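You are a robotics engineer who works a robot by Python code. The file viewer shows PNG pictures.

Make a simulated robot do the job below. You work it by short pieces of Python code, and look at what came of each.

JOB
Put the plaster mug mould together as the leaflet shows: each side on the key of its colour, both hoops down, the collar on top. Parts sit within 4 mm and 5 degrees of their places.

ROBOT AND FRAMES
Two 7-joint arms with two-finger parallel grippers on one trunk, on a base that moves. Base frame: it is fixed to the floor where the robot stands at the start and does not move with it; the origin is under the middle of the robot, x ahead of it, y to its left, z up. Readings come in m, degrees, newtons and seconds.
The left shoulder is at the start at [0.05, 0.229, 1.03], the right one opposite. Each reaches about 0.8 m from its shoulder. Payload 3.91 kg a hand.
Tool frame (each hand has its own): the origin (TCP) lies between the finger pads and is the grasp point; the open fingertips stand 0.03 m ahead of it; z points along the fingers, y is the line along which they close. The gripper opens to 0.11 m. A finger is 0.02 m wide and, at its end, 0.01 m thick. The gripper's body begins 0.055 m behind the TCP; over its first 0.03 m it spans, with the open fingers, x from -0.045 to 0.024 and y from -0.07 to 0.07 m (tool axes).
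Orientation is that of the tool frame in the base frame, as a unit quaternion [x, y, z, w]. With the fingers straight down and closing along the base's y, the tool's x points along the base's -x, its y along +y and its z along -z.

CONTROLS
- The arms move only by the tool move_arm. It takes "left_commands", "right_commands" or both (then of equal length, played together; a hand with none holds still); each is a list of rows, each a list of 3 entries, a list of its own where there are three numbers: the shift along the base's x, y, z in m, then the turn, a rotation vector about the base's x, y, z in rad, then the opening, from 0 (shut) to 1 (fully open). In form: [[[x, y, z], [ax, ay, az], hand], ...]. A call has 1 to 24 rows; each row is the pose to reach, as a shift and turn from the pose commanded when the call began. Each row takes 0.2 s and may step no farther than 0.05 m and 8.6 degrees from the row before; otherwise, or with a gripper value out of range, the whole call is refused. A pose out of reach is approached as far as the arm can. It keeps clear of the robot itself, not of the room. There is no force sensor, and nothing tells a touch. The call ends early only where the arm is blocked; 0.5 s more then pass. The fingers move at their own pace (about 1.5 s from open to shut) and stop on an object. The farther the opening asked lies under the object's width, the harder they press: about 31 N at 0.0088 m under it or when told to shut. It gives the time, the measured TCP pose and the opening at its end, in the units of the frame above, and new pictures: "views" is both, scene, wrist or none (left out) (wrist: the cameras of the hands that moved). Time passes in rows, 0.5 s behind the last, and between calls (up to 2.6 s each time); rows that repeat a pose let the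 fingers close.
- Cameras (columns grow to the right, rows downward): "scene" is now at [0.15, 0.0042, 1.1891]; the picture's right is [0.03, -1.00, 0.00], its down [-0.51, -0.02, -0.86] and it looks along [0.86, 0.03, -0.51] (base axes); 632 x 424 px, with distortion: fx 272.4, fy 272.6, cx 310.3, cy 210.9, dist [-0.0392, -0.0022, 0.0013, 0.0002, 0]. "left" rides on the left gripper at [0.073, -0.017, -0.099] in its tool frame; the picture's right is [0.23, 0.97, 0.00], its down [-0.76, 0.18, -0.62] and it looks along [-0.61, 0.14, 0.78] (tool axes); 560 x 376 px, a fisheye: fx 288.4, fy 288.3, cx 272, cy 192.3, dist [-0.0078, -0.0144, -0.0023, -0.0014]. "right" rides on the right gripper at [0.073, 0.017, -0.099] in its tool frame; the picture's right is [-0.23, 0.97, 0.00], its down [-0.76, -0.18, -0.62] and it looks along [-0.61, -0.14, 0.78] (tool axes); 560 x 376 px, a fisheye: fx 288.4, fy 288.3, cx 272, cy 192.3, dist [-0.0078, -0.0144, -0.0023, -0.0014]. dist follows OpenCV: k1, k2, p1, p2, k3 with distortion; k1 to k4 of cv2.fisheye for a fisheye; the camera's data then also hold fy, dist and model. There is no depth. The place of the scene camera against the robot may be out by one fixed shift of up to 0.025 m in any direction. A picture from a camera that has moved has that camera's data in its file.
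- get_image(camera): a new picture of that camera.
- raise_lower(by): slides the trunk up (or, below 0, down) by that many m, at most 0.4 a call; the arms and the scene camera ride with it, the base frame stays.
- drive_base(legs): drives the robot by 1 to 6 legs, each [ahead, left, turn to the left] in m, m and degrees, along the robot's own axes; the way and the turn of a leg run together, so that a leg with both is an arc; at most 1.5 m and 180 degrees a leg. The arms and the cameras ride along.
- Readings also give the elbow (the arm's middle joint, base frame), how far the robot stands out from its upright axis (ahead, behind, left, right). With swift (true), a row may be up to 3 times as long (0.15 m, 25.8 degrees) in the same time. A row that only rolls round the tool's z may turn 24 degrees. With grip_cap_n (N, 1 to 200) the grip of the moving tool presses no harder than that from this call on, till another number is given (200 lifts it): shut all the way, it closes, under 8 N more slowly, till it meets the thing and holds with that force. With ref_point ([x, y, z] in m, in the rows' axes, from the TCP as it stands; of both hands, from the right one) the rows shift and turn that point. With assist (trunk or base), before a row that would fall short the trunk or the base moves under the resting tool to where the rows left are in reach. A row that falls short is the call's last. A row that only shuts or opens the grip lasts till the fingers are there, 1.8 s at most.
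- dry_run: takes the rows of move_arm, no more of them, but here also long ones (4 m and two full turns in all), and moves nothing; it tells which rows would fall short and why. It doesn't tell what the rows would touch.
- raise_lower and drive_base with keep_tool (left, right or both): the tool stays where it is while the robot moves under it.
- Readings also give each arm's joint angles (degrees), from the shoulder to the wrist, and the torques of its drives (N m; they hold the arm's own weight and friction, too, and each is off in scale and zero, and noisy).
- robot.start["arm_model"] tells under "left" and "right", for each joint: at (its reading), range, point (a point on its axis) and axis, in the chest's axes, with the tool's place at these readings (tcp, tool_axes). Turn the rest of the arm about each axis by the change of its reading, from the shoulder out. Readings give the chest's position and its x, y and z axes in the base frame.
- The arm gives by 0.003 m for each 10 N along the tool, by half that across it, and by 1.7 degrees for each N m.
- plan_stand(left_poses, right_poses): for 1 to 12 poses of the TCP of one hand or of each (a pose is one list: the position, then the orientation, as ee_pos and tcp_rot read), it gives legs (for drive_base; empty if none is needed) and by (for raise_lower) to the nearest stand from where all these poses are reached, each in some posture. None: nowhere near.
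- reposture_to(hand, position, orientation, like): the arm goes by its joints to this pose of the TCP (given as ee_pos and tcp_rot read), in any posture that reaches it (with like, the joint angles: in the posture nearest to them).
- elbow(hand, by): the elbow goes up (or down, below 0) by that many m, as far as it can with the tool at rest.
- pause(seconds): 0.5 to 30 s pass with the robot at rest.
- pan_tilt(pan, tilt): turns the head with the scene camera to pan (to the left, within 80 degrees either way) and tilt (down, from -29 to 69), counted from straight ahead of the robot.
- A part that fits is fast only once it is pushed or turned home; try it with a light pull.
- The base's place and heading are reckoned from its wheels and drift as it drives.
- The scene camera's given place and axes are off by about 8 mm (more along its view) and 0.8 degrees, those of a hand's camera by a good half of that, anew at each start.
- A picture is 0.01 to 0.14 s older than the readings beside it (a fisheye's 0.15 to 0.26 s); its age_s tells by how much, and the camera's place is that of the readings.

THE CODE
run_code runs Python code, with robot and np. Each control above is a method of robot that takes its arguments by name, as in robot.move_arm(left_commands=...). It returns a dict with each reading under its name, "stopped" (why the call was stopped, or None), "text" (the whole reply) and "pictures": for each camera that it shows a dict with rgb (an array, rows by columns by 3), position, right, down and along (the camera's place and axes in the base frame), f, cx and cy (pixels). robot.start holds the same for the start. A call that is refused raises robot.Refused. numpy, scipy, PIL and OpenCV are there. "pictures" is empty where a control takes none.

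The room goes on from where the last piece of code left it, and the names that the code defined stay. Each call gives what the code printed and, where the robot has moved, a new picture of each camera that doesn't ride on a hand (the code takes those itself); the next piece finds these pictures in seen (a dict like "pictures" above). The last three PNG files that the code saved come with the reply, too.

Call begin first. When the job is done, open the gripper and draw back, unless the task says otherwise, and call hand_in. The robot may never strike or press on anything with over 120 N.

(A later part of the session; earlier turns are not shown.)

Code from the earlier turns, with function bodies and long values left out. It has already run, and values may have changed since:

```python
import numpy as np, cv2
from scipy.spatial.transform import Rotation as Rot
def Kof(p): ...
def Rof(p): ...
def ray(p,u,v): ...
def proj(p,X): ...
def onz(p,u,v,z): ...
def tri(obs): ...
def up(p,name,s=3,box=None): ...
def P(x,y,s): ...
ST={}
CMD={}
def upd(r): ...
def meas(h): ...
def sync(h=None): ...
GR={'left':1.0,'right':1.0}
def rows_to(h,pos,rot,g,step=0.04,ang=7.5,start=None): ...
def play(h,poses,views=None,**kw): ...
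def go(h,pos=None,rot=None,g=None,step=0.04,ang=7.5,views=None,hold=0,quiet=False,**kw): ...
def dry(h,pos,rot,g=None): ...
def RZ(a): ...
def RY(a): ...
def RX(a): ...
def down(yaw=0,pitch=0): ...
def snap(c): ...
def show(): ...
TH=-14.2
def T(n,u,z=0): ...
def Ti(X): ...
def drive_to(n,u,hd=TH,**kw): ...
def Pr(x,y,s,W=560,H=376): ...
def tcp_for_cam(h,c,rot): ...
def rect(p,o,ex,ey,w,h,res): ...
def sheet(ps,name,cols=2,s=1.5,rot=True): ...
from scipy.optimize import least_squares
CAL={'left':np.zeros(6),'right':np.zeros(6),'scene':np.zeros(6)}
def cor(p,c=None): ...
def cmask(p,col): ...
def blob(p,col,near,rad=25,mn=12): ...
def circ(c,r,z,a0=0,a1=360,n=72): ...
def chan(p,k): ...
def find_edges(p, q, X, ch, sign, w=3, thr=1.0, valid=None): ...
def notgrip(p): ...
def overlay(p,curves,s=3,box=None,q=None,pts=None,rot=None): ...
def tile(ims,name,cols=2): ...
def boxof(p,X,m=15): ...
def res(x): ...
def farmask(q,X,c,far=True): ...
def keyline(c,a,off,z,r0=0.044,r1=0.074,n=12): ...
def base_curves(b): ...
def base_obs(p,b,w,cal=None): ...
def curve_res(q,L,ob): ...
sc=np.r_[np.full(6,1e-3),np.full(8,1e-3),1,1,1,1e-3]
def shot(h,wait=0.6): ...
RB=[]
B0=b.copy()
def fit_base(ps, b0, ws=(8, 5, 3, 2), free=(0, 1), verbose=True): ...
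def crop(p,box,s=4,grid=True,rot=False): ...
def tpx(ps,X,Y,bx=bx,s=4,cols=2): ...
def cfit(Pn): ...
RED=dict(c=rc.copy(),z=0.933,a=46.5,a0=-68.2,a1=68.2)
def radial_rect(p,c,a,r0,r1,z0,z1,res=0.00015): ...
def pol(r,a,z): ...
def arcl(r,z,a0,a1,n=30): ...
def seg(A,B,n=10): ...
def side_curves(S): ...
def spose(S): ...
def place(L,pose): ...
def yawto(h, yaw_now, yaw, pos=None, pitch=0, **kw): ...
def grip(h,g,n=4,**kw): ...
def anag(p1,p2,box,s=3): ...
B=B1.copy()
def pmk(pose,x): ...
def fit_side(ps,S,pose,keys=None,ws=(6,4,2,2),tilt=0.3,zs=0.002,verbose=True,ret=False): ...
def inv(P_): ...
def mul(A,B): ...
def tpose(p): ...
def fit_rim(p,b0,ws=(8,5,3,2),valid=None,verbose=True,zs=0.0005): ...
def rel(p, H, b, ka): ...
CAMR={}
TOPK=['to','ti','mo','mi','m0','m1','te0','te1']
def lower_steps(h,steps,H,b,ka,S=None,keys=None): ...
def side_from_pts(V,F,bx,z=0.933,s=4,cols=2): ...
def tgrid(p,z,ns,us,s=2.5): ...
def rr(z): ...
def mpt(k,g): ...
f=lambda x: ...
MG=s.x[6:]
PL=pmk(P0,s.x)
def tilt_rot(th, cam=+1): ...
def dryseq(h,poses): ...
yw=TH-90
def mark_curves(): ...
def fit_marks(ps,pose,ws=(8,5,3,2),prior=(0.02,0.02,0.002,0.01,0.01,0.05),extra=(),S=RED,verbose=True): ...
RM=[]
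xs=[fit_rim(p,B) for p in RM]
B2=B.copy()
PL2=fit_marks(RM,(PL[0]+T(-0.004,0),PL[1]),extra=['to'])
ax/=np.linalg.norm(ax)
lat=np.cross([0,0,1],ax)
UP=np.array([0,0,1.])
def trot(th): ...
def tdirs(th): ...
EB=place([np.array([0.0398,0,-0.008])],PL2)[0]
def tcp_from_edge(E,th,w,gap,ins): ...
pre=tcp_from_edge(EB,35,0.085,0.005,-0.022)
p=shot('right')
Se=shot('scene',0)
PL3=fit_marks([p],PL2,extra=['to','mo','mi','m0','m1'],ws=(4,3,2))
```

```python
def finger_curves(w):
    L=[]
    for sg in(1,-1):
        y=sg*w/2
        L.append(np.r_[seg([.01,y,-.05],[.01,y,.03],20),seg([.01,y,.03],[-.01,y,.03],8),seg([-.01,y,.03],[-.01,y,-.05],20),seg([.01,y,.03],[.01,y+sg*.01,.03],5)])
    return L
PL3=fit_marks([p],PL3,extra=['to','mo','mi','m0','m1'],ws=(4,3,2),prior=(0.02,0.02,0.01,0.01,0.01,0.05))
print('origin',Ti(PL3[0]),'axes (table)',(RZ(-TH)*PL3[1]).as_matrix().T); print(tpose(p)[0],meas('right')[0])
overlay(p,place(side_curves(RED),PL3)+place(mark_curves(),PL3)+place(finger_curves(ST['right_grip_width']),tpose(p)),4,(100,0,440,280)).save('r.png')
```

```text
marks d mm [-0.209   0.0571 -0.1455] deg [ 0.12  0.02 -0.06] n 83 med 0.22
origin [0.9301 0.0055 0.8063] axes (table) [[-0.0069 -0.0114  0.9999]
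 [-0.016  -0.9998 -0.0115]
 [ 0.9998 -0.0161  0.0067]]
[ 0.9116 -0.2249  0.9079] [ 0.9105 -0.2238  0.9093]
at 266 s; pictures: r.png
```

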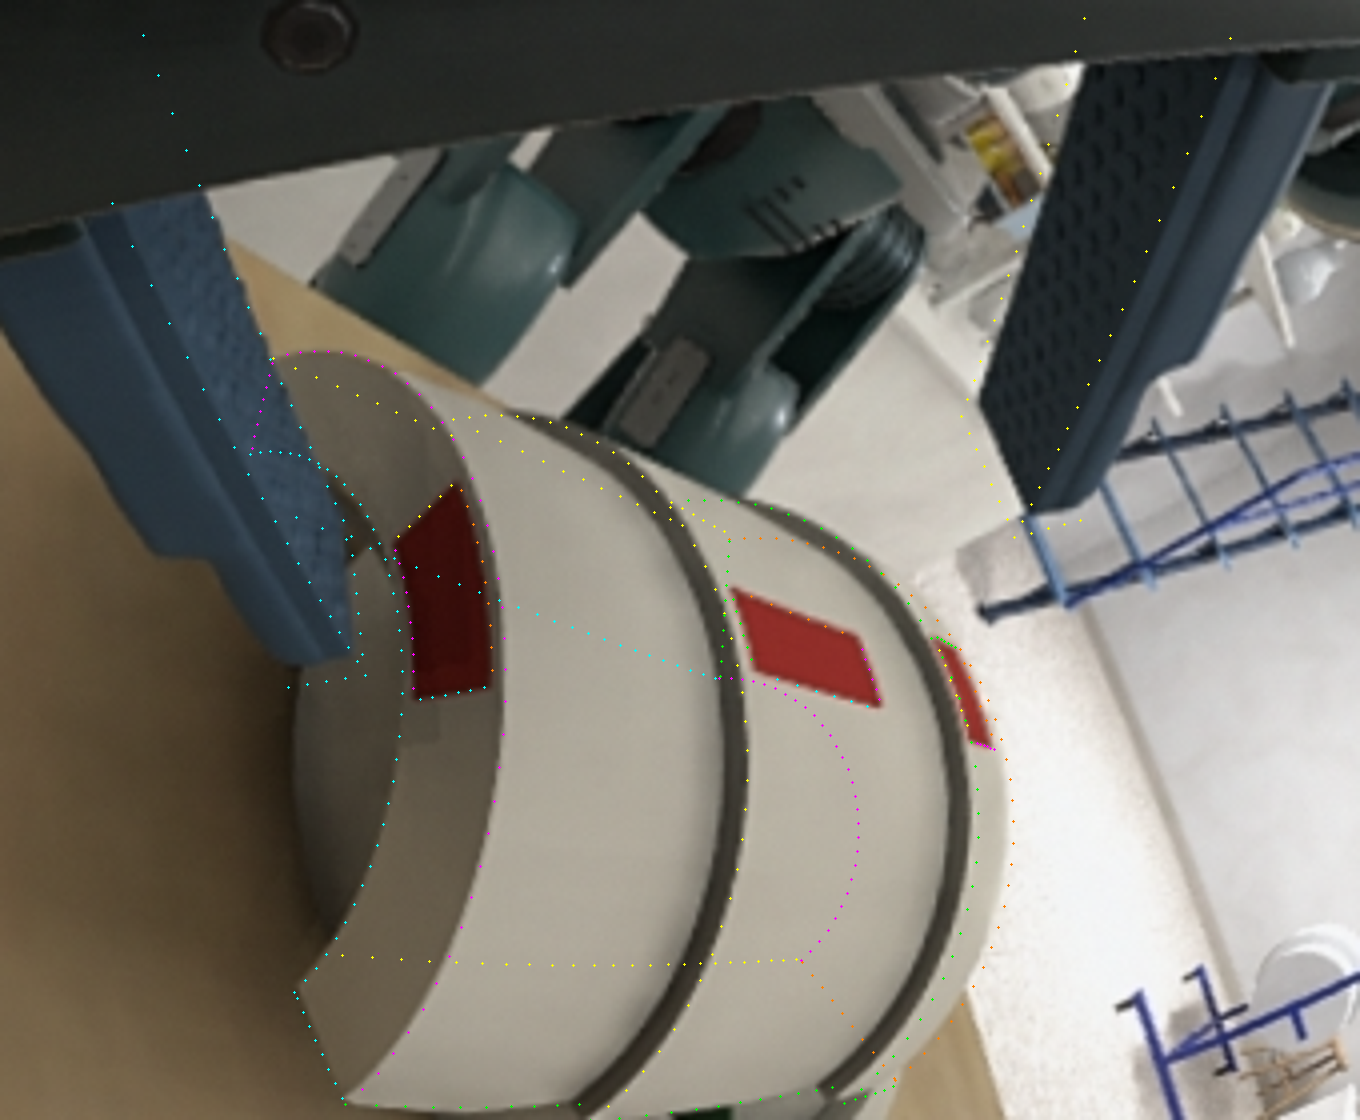

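```python
Pt=p
def rpx(X,Y,box,s): return np.array([box[0]+((box[2]-box[0])*s-1-X+.5)/s-.5, box[1]+((box[3]-box[1])*s-1-Y+.5)/s-.5])
w=0.0846; bx=(100,0,440,280)
fpts=[(np.array([.01,w/2,.03]),rpx(350,657,bx,4)),(np.array([.01,-w/2,.03]),rpx(1032,516,bx,4)),(np.array([-.01,-w/2,.03]),rpx(980,405,bx,4))]
print([ (proj(cor(Pt),place([X],tpose(Pt))[0])[0]-uv).round(1) for X,uv in fpts])
cal=CAL['right'].copy(); b=B0.copy()
O=[base_obs(q,b,3,cal) for q in RB]
LM=mark_curves(); LT=LM+[side_curves(RED)[k] for k in['to','mo','mi','m0','m1']]
OM=[[(j,)+find_edges(q,cor(q),X,'S',0,3,8,notgrip(q)) for j,X in enumerate(place(LM,PL2))] for q in RM]+[[(j,)+find_edges(Pt,cor(Pt),X,'S',0,3,8,notgrip(Pt)) for j,X in enumerate(place(LT,PL3))]]
VW=RB+RM+[Pt]; nv=len(VW)
def noisy(q,c,e):
    q2=cor(q,c); tp_=tpose(q)[0]; Rn=Rot.from_rotvec(e[3:])
    q2['position']=tp_+e[:3]+Rn.apply(q2['position']-tp_)
    for k in('right','down','along'): q2[k]=Rn.apply(q2[k])
    return q2
def f(x,wf):
    c=x[:6]; b=x[6:18]; pl=pmk(PL2,x[18:24]); E=x[24:].reshape(nv,6); o=[]; BCv=base_curves(b); LP=place(LT,pl)
    for i,q in enumerate(VW):
        q2=noisy(q,c,E[i]); o.append(curve_res(q2,BCv,O[i])*0.5 if i<len(RB) else curve_res(q2,LP,OM[i-len(RB)])*0.5)
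    o.append((E[:,:3]/0.0008).ravel()*0.5); o.append((E[:,3:]/0.0025).ravel()*0.5); o+= [c[:3]/0.004*0.5,c[3:]/0.008*0.5]
    o+=[wf*(proj(cor(Pt,c),place([X],tpose(Pt))[0])[0]-uv) for X,uv in fpts]
    return np.concatenate(o)
for wf in(0,0.5):
    s=least_squares(f,np.r_[cal,b,np.zeros(6+6*nv)],args=(wf,),x_scale=np.r_[sc,np.full(6+6*nv,1e-3)],loss='soft_l1',f_scale=1.0,max_nfev=25)
    x=s.x; print(wf,'cal tool mm',CAMR['right']@x[:3]*1000,'old',CAMR['right']@cal[:3]*1000,np.degrees(x[3:6]),'\n',x[6:18],'\n',Ti(pmk(PL2,x[18:24])[0]),'noise',x[24:].reshape(nv,6).std(0)*1000)
    print([ (proj(cor(Pt,x[:6]),place([X],tpose(Pt))[0])[0]-uv).round(1) for X,uv in fpts])
XC=x.copy()
```

```text
[array([-3.7, -4.4]), array([ 4.4, -5.3]), array([ 4.7, -2.8])]
0 cal tool mm [-4.4906  0.9058  3.2473] old [-4.58   -0.0503 -0.9757] [ 0.0416  0.017  -0.0141] 
 [  0.7738  -0.1879   0.0956   0.0859   0.8172   0.0364   0.8174   0.8105 164.2155  54.3459 -85.8171   0.0075] 
 [0.9255 0.0055 0.8033] noise [0.5022 0.4633 0.676  0.9083 0.8758 0.7301]
[array([-2.4, -1.3]), array([ 2. , -1.6]), array([2.8, 1.2])]
0.5 cal tool mm [-4.827   0.7303  4.6916] old [-4.58   -0.0503 -0.9757] [ 0.0558  0.1354 -0.1647] 
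 [  0.774   -0.1879   0.0952   0.0856   0.8167   0.0363   0.8169   0.81   164.3959  54.5423 -85.6272   0.0074] 
 [0.9254 0.0057 0.8024] noise [0.5266 0.4507 0.7329 0.988  0.8745 0.7238]
[array([-1.7, -0.6]), array([ 0.8, -1. ]), array([1.7, 2.1])]
at 266 s; pictures: none, as the robot has not moved
```

```python
CAL['right']=XC[:6].copy(); B0=XC[6:18].copy()
B2=B0.copy(); B2[:2]=B[:2]
xs=[fit_rim(q,B2) for q in RM]; B2[:2]+=np.mean(xs,0)[:2]
PL2=fit_marks(RM+[Pt],pmk(PL2,XC[18:24]),ws=(4,3,2),prior=(0.02,0.02,0.01,0.01,0.01,0.05))
PL3=fit_marks([Pt],PL2,extra=['to','mo','mi','m0','m1'],ws=(4,3,2),prior=(0.02,0.02,0.01,0.005,0.005,0.01))
print('origin',Ti(PL3[0]),'base',Ti(np.r_[B2[:2],0]))
EB=place([np.array([0.0398,0,-0.008])],PL3)[0]; print('edge',Ti(EB))
go('right',tcp_from_edge(EB,35,0.085,0.005,-0.018),trot(35),step=0.01)
go('right',tcp_from_edge(EB,35,0.085,0.005,0.005),trot(35),step=0.008)
p=shot('right'); fit_marks([p],PL3,extra=['to','mo','mi','m0','m1'],ws=(4,3,2),prior=(0.02,0.02,0.01,0.005,0.005,0.01))
go('right',tcp_from_edge(EB,35,0.085,0.005,0.024),trot(35),step=0.008)
p=shot('right'); Se=shot('scene',0); fit_marks([p],PL3,extra=['to','mo','mi','m0','m1'],ws=(4,3,2),prior=(0.02,0.02,0.01,0.005,0.005,0.01))
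tile([overlay(p,place(side_curves(RED),PL3)+place(mark_curves(),PL3),3,(100,0,420,280)),crop(Se,(320,180,540,380),4,False)],'r.png')
```

```text
rim shift mm [-2.5013 -0.019  -0.2915] n 102 med 0.08
rim shift mm [-2.0719 -0.6527 -0.8577] n 89 med 0.06
marks d mm [0.8721 0.4637 1.4066] deg [-0.   -0.47  0.12] n 148 med 0.23
marks d mm [-0.1774 -0.6599 -0.4828] deg [ 0.05  0.28 -0.1 ] n 83 med 0.25
origin [0.9261 0.0057 0.8033] base [0.7927 0.0071 0.    ]
edge [0.9179 0.0052 0.843 ]
right at [ 0.9087 -0.2249  0.9011] err mm [ 0.368  -0.1793 -0.1982] rot err [ 0.01 -0.01 -0.15] w 0.0846 t 266.1
right at [ 0.8897 -0.2201  0.8892] err mm [-0.4166 -0.1922  1.0941] rot err [ 0.01 -0.01 -0.15] w 0.0846 t 267.2
marks d mm [0.2444 0.8748 0.0784] deg [-0.02  0.08 -0.14] n 80 med 0.28
right at [ 0.8755 -0.2168  0.8787] err mm [ 0.4309 -0.8681  1.492 ] rot err [ 0.01 -0.01 -0.15] w 0.0846 t 268.6
marks d mm [-0.043   0.4494  0.6993] deg [ 0.01  0.18 -0.02] n 76 med 0.27
at 269 s; pictures: scene, r.png
```

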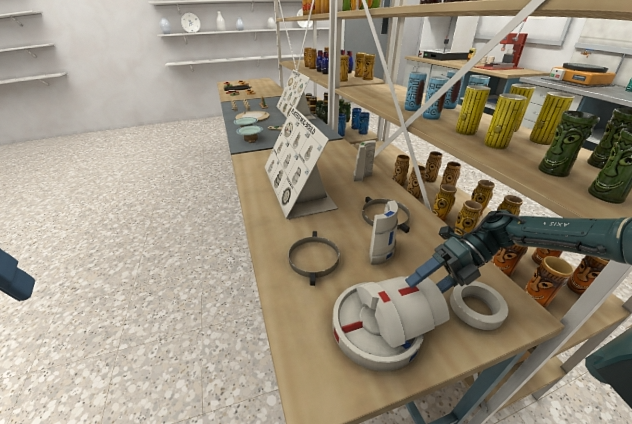

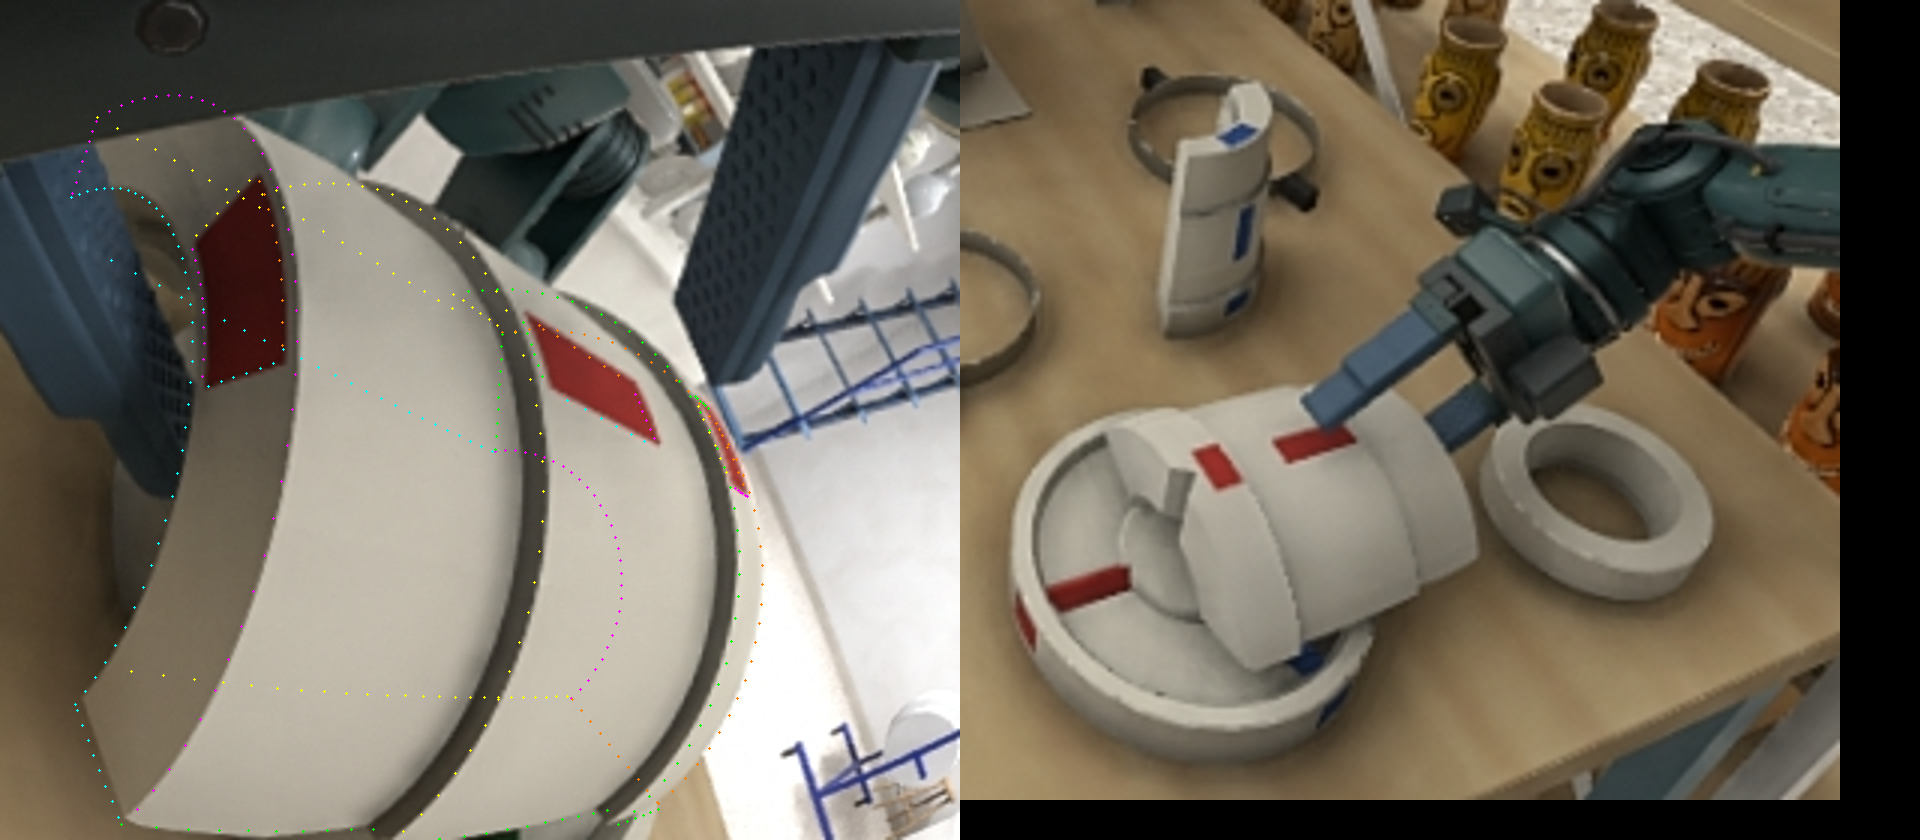

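```python
def rot_about(pose,c,deg):
    R_=Rot.from_rotvec(-lat*np.radians(deg)); return c+R_.apply(pose[0]-c),R_*pose[1]
ridge=lambda pose,z: place([np.array([0.041*np.cos(np.radians(68.2)),0,z])],pose)[0]
def lie(phi):
    c1=ridge(PL3,-0.119); P1=rot_about(PL3,c1,min(phi,14))
    return P1 if phi<=14 else rot_about(P1,ridge(P1,-0.15),phi-14)
edge=lambda pose: place([np.array([0.0398,0,-0.008])],pose)[0]
for ph in(0,14,35,60,89.5): print(ph,Ti(edge(lie(ph))),Ti(ridge(lie(ph),-.15)),Ti(lie(ph)[0]))
ps=[(tcp_from_edge(edge(PL3),35,0.085,g_,0.024),trot(35),GR['right']) for g_ in(0.003,0.001,0)]
ps+=[(tcp_from_edge(edge(lie(ph)),35,0.085,0,0.024),trot(35),GR['right']) for ph in np.linspace(1,18,14)]
r=play('right',ps)
def check(ph,guess=None,ws=(8,5,3,2)):
    p=shot('right'); Se=shot('scene',0)
    Pn=fit_marks([p],guess or lie(ph),extra=['to','mo','mi','m0','m1'],ws=ws,prior=(0.02,0.02,0.02,0.1,0.1,0.1))
    zz=Pn[1].apply([0,0,1]); print('raised',np.degrees(np.arcsin(zz[2])).round(1),'ridge foot',Ti(ridge(Pn,-.15)),'edge in tool',tpose(p)[1].inv().apply(edge(Pn)-tpose(p)[0]),'w',ST['right_grip_width'])
    tile([overlay(p,place(side_curves(RED),Pn)+place(mark_curves(),Pn),3,(100,0,420,280)),crop(Se,(290,180,510,380),4,False)],'r.png'); return Pn
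Pn=check(18)
```

```text
0 [0.9179 0.0052 0.843 ] [0.7761 0.0073 0.8176] [0.9261 0.0057 0.8033]
14 [0.9085 0.0053 0.8691] [0.777  0.0072 0.8102] [0.9261 0.0057 0.8325]
35 [0.8786 0.0056 0.9123] [0.777  0.0072 0.8102] [0.9082 0.0058 0.8845]
60 [0.8259 0.0061 0.9457] [0.777  0.0072 0.8102] [0.8645 0.0063 0.933 ]
89.5 [0.7529 0.0069 0.9522] [0.777  0.0072 0.8102] [0.7927 0.0071 0.9601]
marks d mm [-9.6923  2.397  -5.0045] deg [ 0.43  1.97 -0.48] n 66 med 0.17
raised 16.3 ridge foot [0.766  0.0084 0.8103] edge in tool [-0.0001  0.0414  0.0167] w 0.0849
at 274 s; pictures: scene, r.png
```

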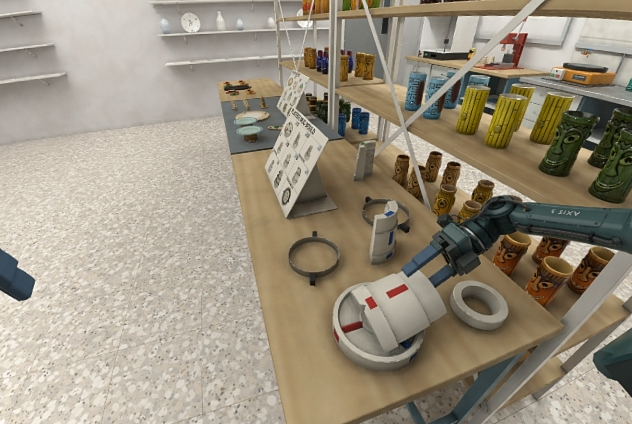

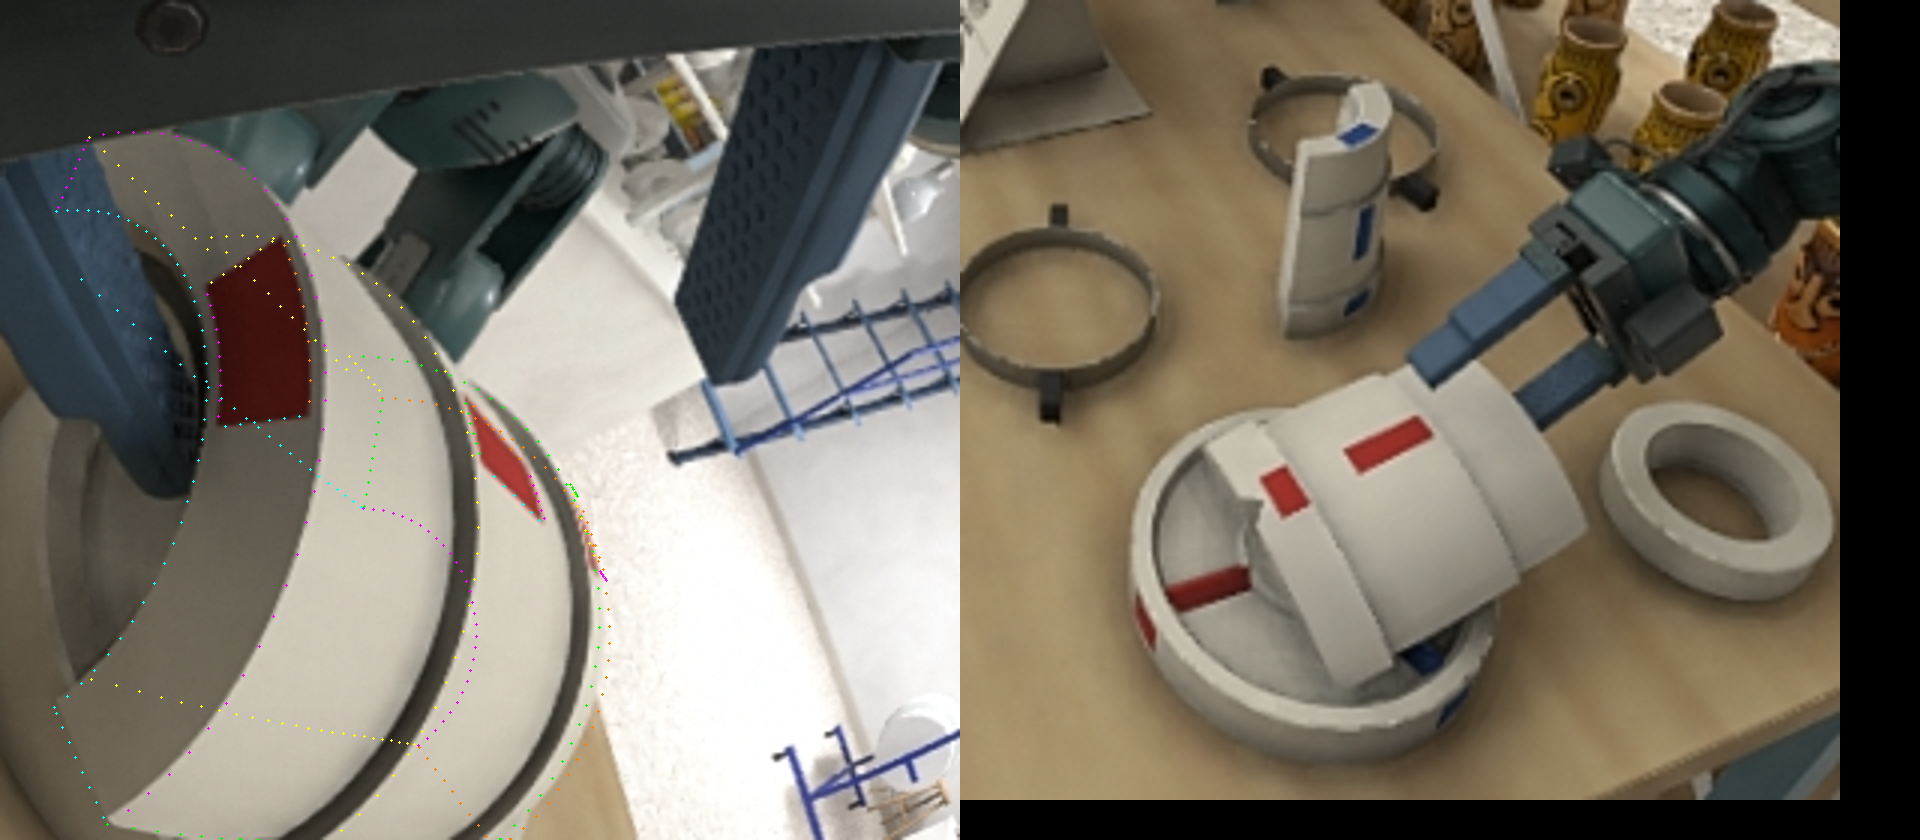

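```python
E=edge(Pn); ins0=0.03-0.0167
zt,yu=tdirs(35); E=CMD['right'][0]+0.03*zt-0.0425*yu-ins0*zt
print(Ti(E),Ti(edge(Pn)))
ps=[(tcp_from_edge(E,th,0.085,0,ins0),trot(th),GR['right']) for th in np.linspace(33,18,8)]
r=play('right',ps); print(ST['right_joint angles'])
Pn=check(16,Pn)
```

```text
[0.8953 0.0054 0.872 ] [0.8953 0.0055 0.8738]
[58.0, 72.7, -90.1, 68.2, -14.4, 83.6, -31.8]
marks d mm [-0.5012 -0.4406 -1.2604] deg [-0.54  0.11 -0.33] n 38 med 0.04
raised 16.4 ridge foot [0.7657 0.0084 0.809 ] edge in tool [-0.0005  0.0413  0.0179] w 0.0849
at 276 s; pictures: scene, r.png
```

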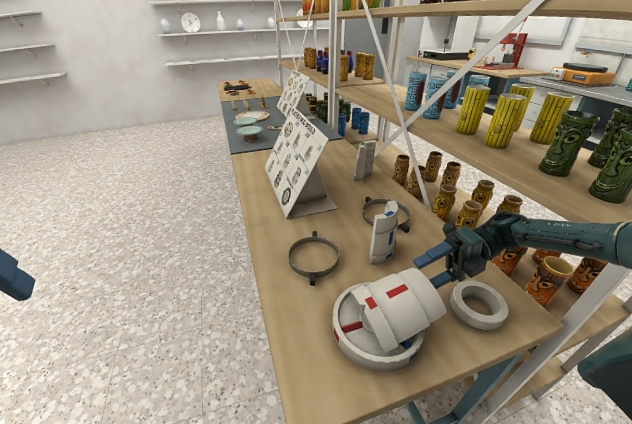

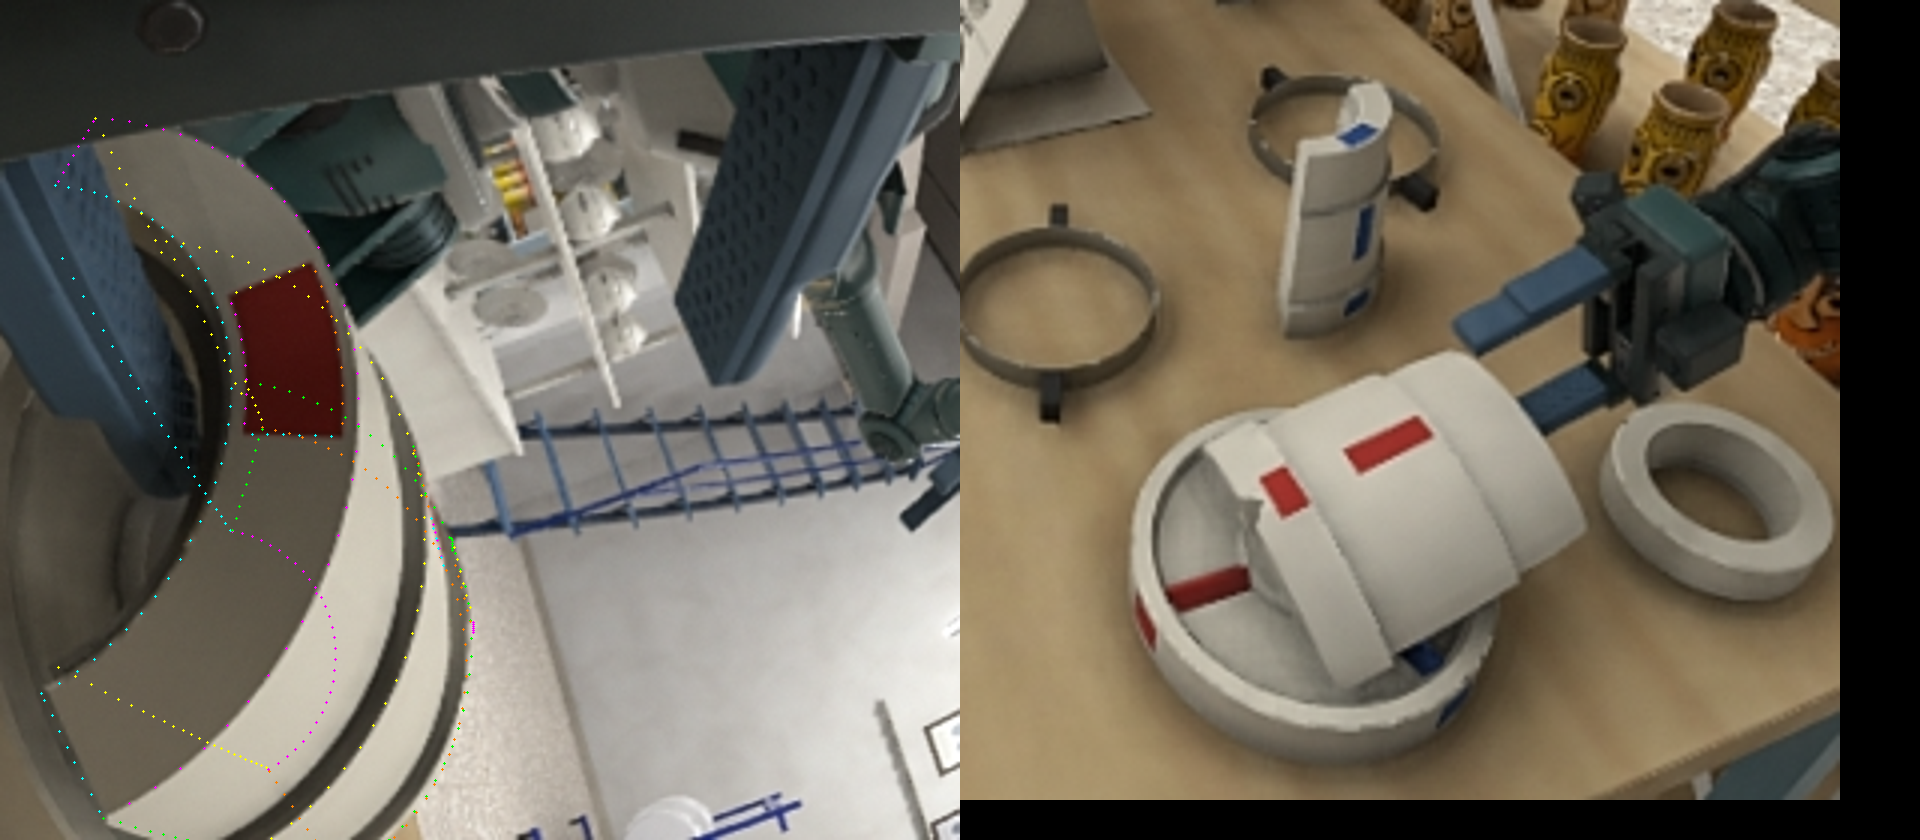

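```python
ps=[(tcp_from_edge(E,18,0.085,0,ins0+d_),trot(18),GR['right']) for d_ in(0.003,0.007)]
r=play('right',ps); Pn2=check(16,Pn,ws=(10,6,3,2))
```

```text
marks d mm [-7.9225  1.7208 -1.9499] deg [0.2  1.2  0.37] n 39 med 0.07
raised 15.2 ridge foot [0.757  0.0072 0.8102] edge in tool [-0.0005  0.0413  0.0181] w 0.0849
at 278 s; pictures: scene, r.png
```

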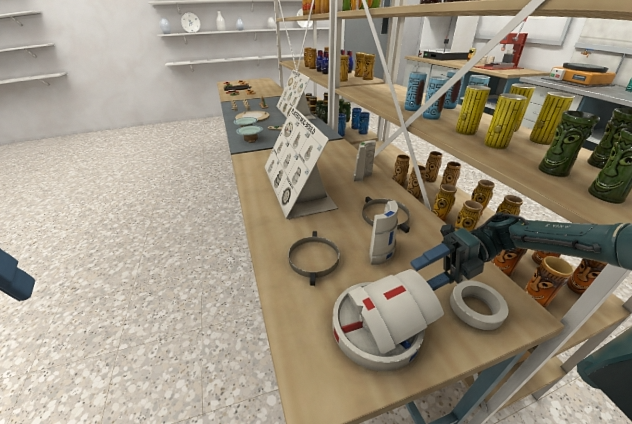

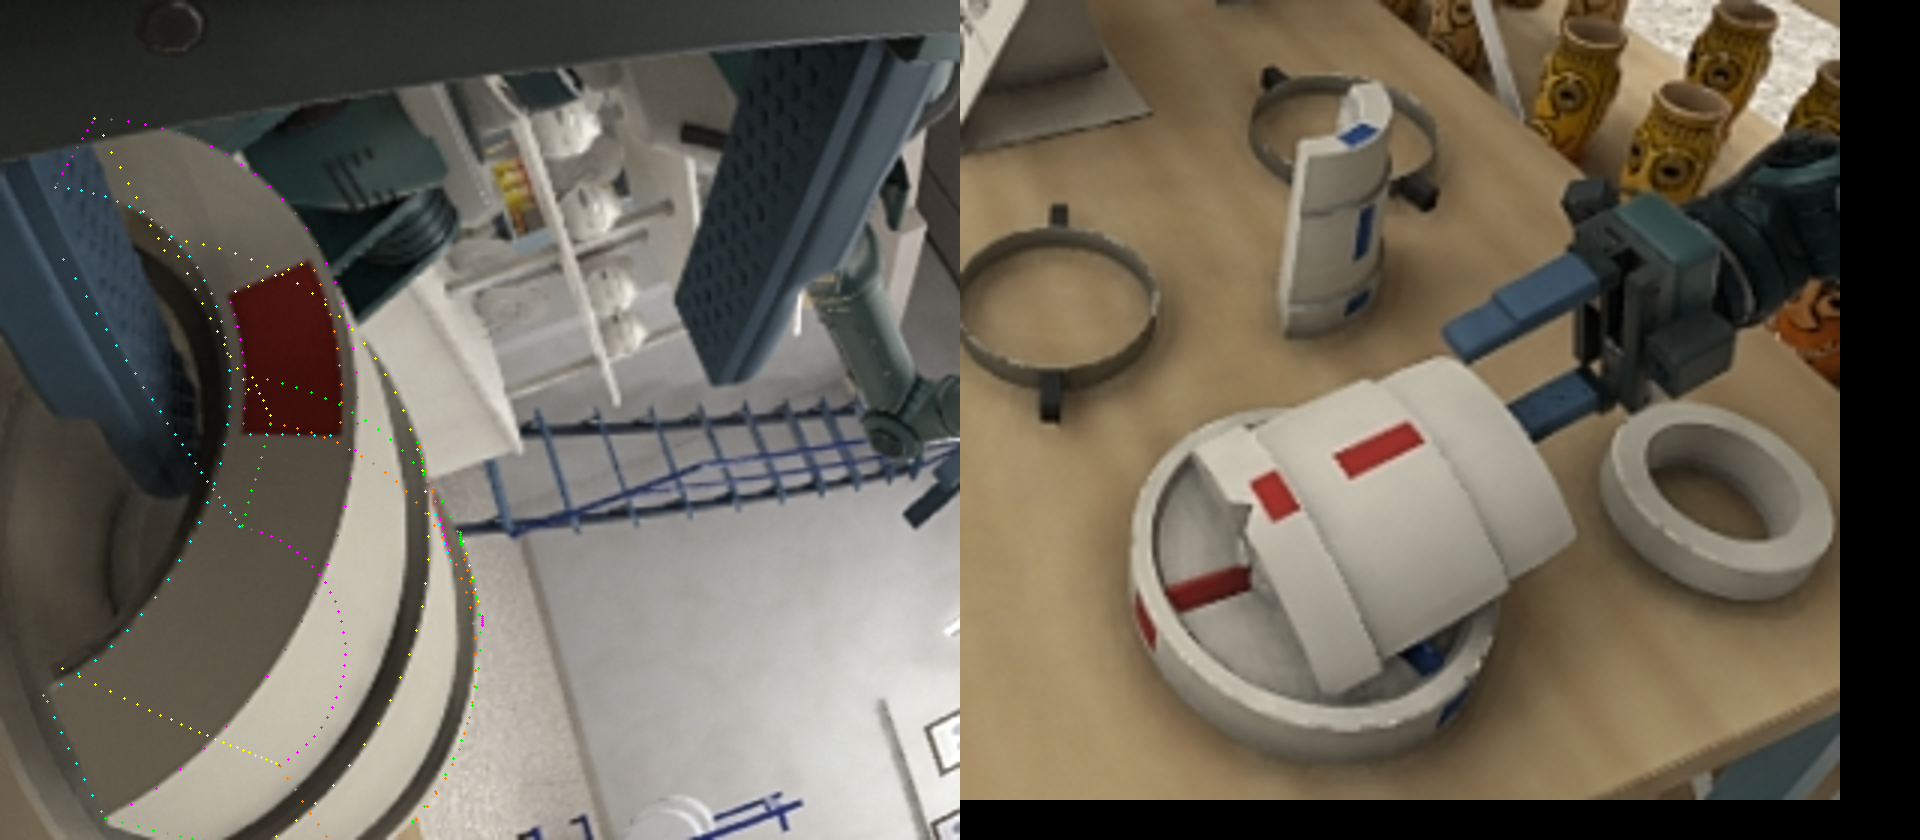

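```python
zt,yu=tdirs(18); E=CMD['right'][0]+0.03*zt-0.0425*yu-0.012*zt
ps=[(tcp_from_edge(E,16,w_,0,0.012),trot(16),w_/0.11) for w_ in np.r_[0.085,np.linspace(0.081,0.033,13)]]
r=play('right',ps)
r=play('right',[(tcp_from_edge(E,16,0.028,0,0.012),trot(16),w_/0.11) for w_ in (0.027,0.027,0.022,0.022,0,0,0)])
Pn=check(16,Pn2,ws=(6,4,3,2))
```

```text
marks d mm [-0.1896  0.4207 -0.8742] deg [-0.22 -0.16  0.09] n 35 med 0.05
raised 15.4 ridge foot [0.7568 0.0072 0.8087] edge in tool [-0.0004  0.014   0.0181] w 0.0299
at 284 s; pictures: scene, r.png
```

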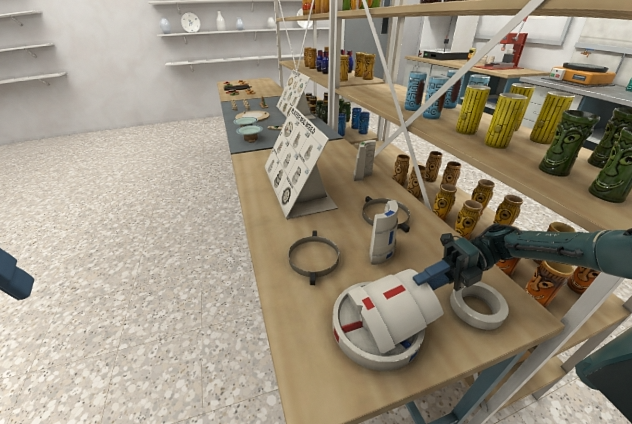

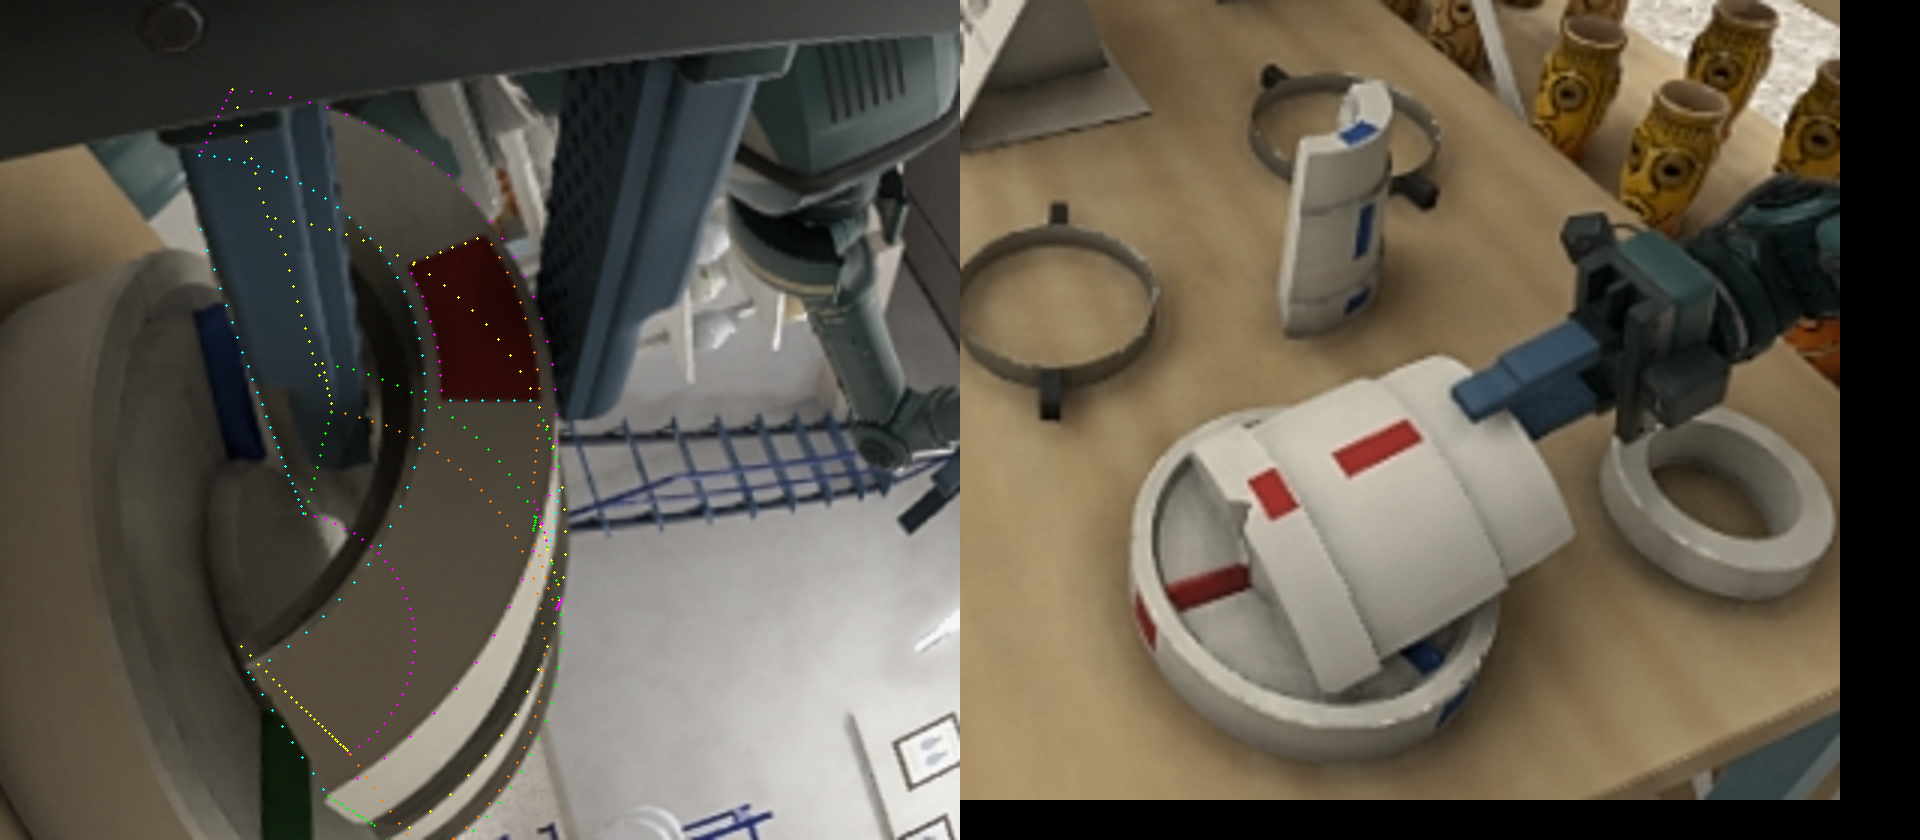

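```python
p=shot('right',0); HL=mul(inv(tpose(p)),Pn); print(HL[0],HL[1].as_euler('xyz',degrees=True))
def hinge(ph0,ph1,n1,N,dz=0.0):
    T0=CMD['right']; c=ridge(mul(T0,HL),-0.15); sh=T(n1-Ti(c)[0],0,dz); print('pivot',Ti(c))
    ps=[]
    for s_ in np.linspace(0,1,N+1)[1:]:
        q=rot_about(T0,c,(ph1-ph0)*s_); ps.append((q[0]+sh*s_,q[1],GR['right']))
    r=play('right',ps); print(ST['right_joint angles'],meas('right')[0]-CMD['right'][0]); return r
hinge(15.4,45,0.774,15)
Pn=check(45,mul(meas('right'),HL),ws=(6,4,3,2))
```

```text
[-0.0005  0.0539  0.0103] [-179.9977    0.3102  -89.8044]
pivot [0.7573 0.0064 0.8073]
[75.1, 80.8, -92.8, 95.1, -46.6, 66.0, -1.1] [-0.0002  0.0001  0.    ]
marks d mm [ 0.4111  0.6884 -0.9042] deg [ 0.11  0.11 -0.  ] n 31 med 0.04
raised 44.9 ridge foot [0.7732 0.0085 0.8071] edge in tool [-0.0006  0.0139  0.0184] w 0.0295
at 288 s; pictures: scene, r.png
```

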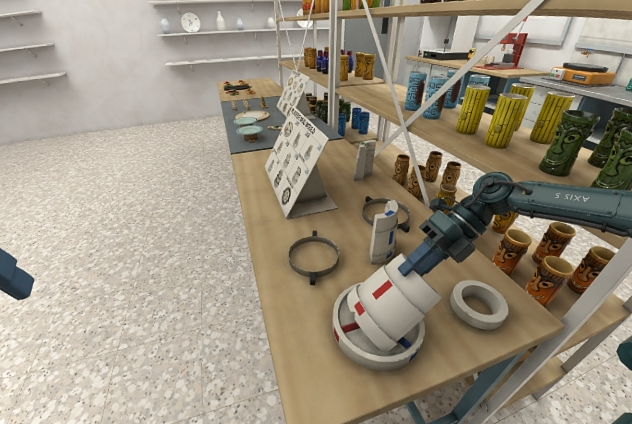

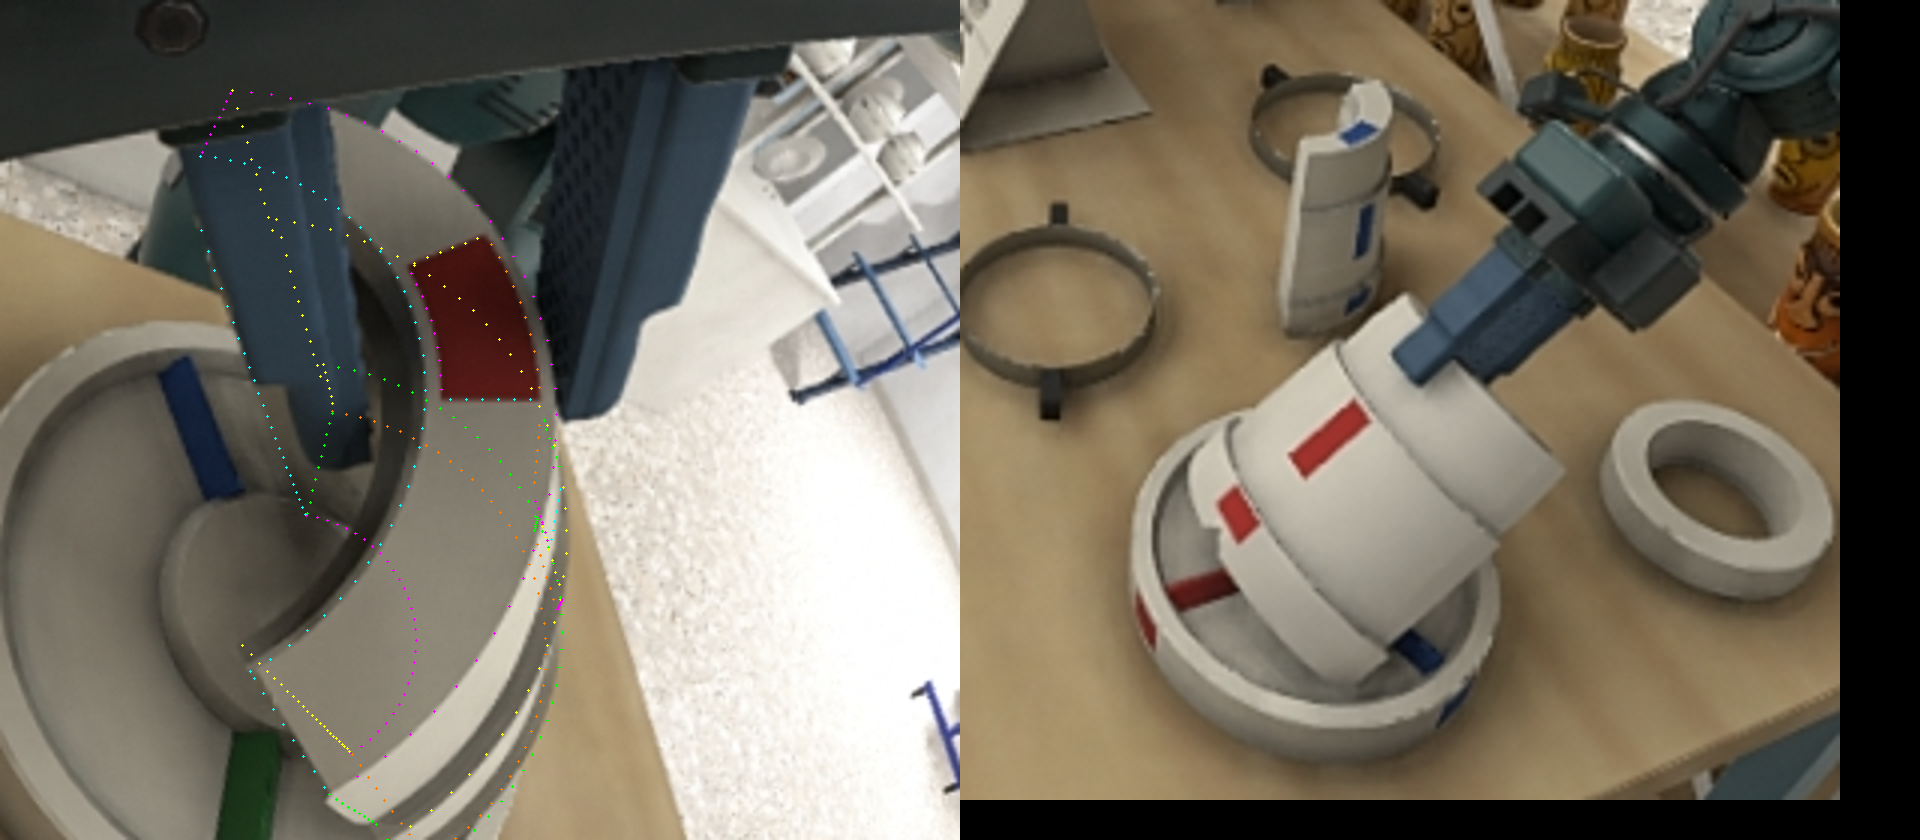

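```python
hinge(45,72,0.776,13,0.002)
Pn=check(72,mul(meas('right'),HL),ws=(6,4,3,2))
hinge(72,90,0.777,10,0.017)
p=shot('right'); Se=shot('scene',0)
Pn=fit_side([p],RED,mul(tpose(p),HL),keys=TOPK,tilt=1.0); print(mul(inv(tpose(p)),Pn)[0],np.degrees(tpose(p)[1].as_rotvec()))
B3=fit_base([p],B2); print(B3)
d,da,P_=rel(p,HL,B2,B2[8])
tile([overlay(p,place(side_curves(RED),P_)+base_curves(B2),3,(130,0,450,280)),crop(Se,(290,180,510,380),4,False)],'r.png')
```

```text
pivot [0.774  0.0064 0.8073]
[85.6, 71.0, -91.9, 113.5, -80.8, 73.1, 41.8] [-0.      0.0002  0.0003]
marks d mm [-0.8575 -0.7602  0.9727] deg [-0.14 -0.97  0.07] n 37 med 0.04
raised 73.1 ridge foot [0.7772 0.0058 0.8097] edge in tool [-0.0009  0.0137  0.0188] w 0.0294
pivot [0.776  0.0064 0.8093]
[90.8, 55.3, -93.9, 116.5, -91.4, 87.1, 62.8] [-0.0008 -0.0009  0.0007]
side d mm [-0.4096 -0.1772 -0.4854] deg [-0.   -0.43  0.32] n 76 med 0.1
[-0.0008  0.0535  0.0108] [142.5994 109.6063   0.6278]
base shift mm [-1.2707 -1.0751  0.3382] yaw 0.01 n 122 med 0.12
[  0.7689  -0.1887   0.0952   0.0856   0.817    0.0363   0.8173   0.8104 164.4069  54.5533 -85.6161   0.0074]
rim shift mm [-1.2767 -0.9839  0.472 ] n 93 med 0.11
foot - base mm [-0.3316  0.7624 16.1574]  radial,tang [ 0.5244 -0.6452] yaw 0.5 tilt [-0.1  -0.21]
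at 295 s; pictures: scene, r.png
```

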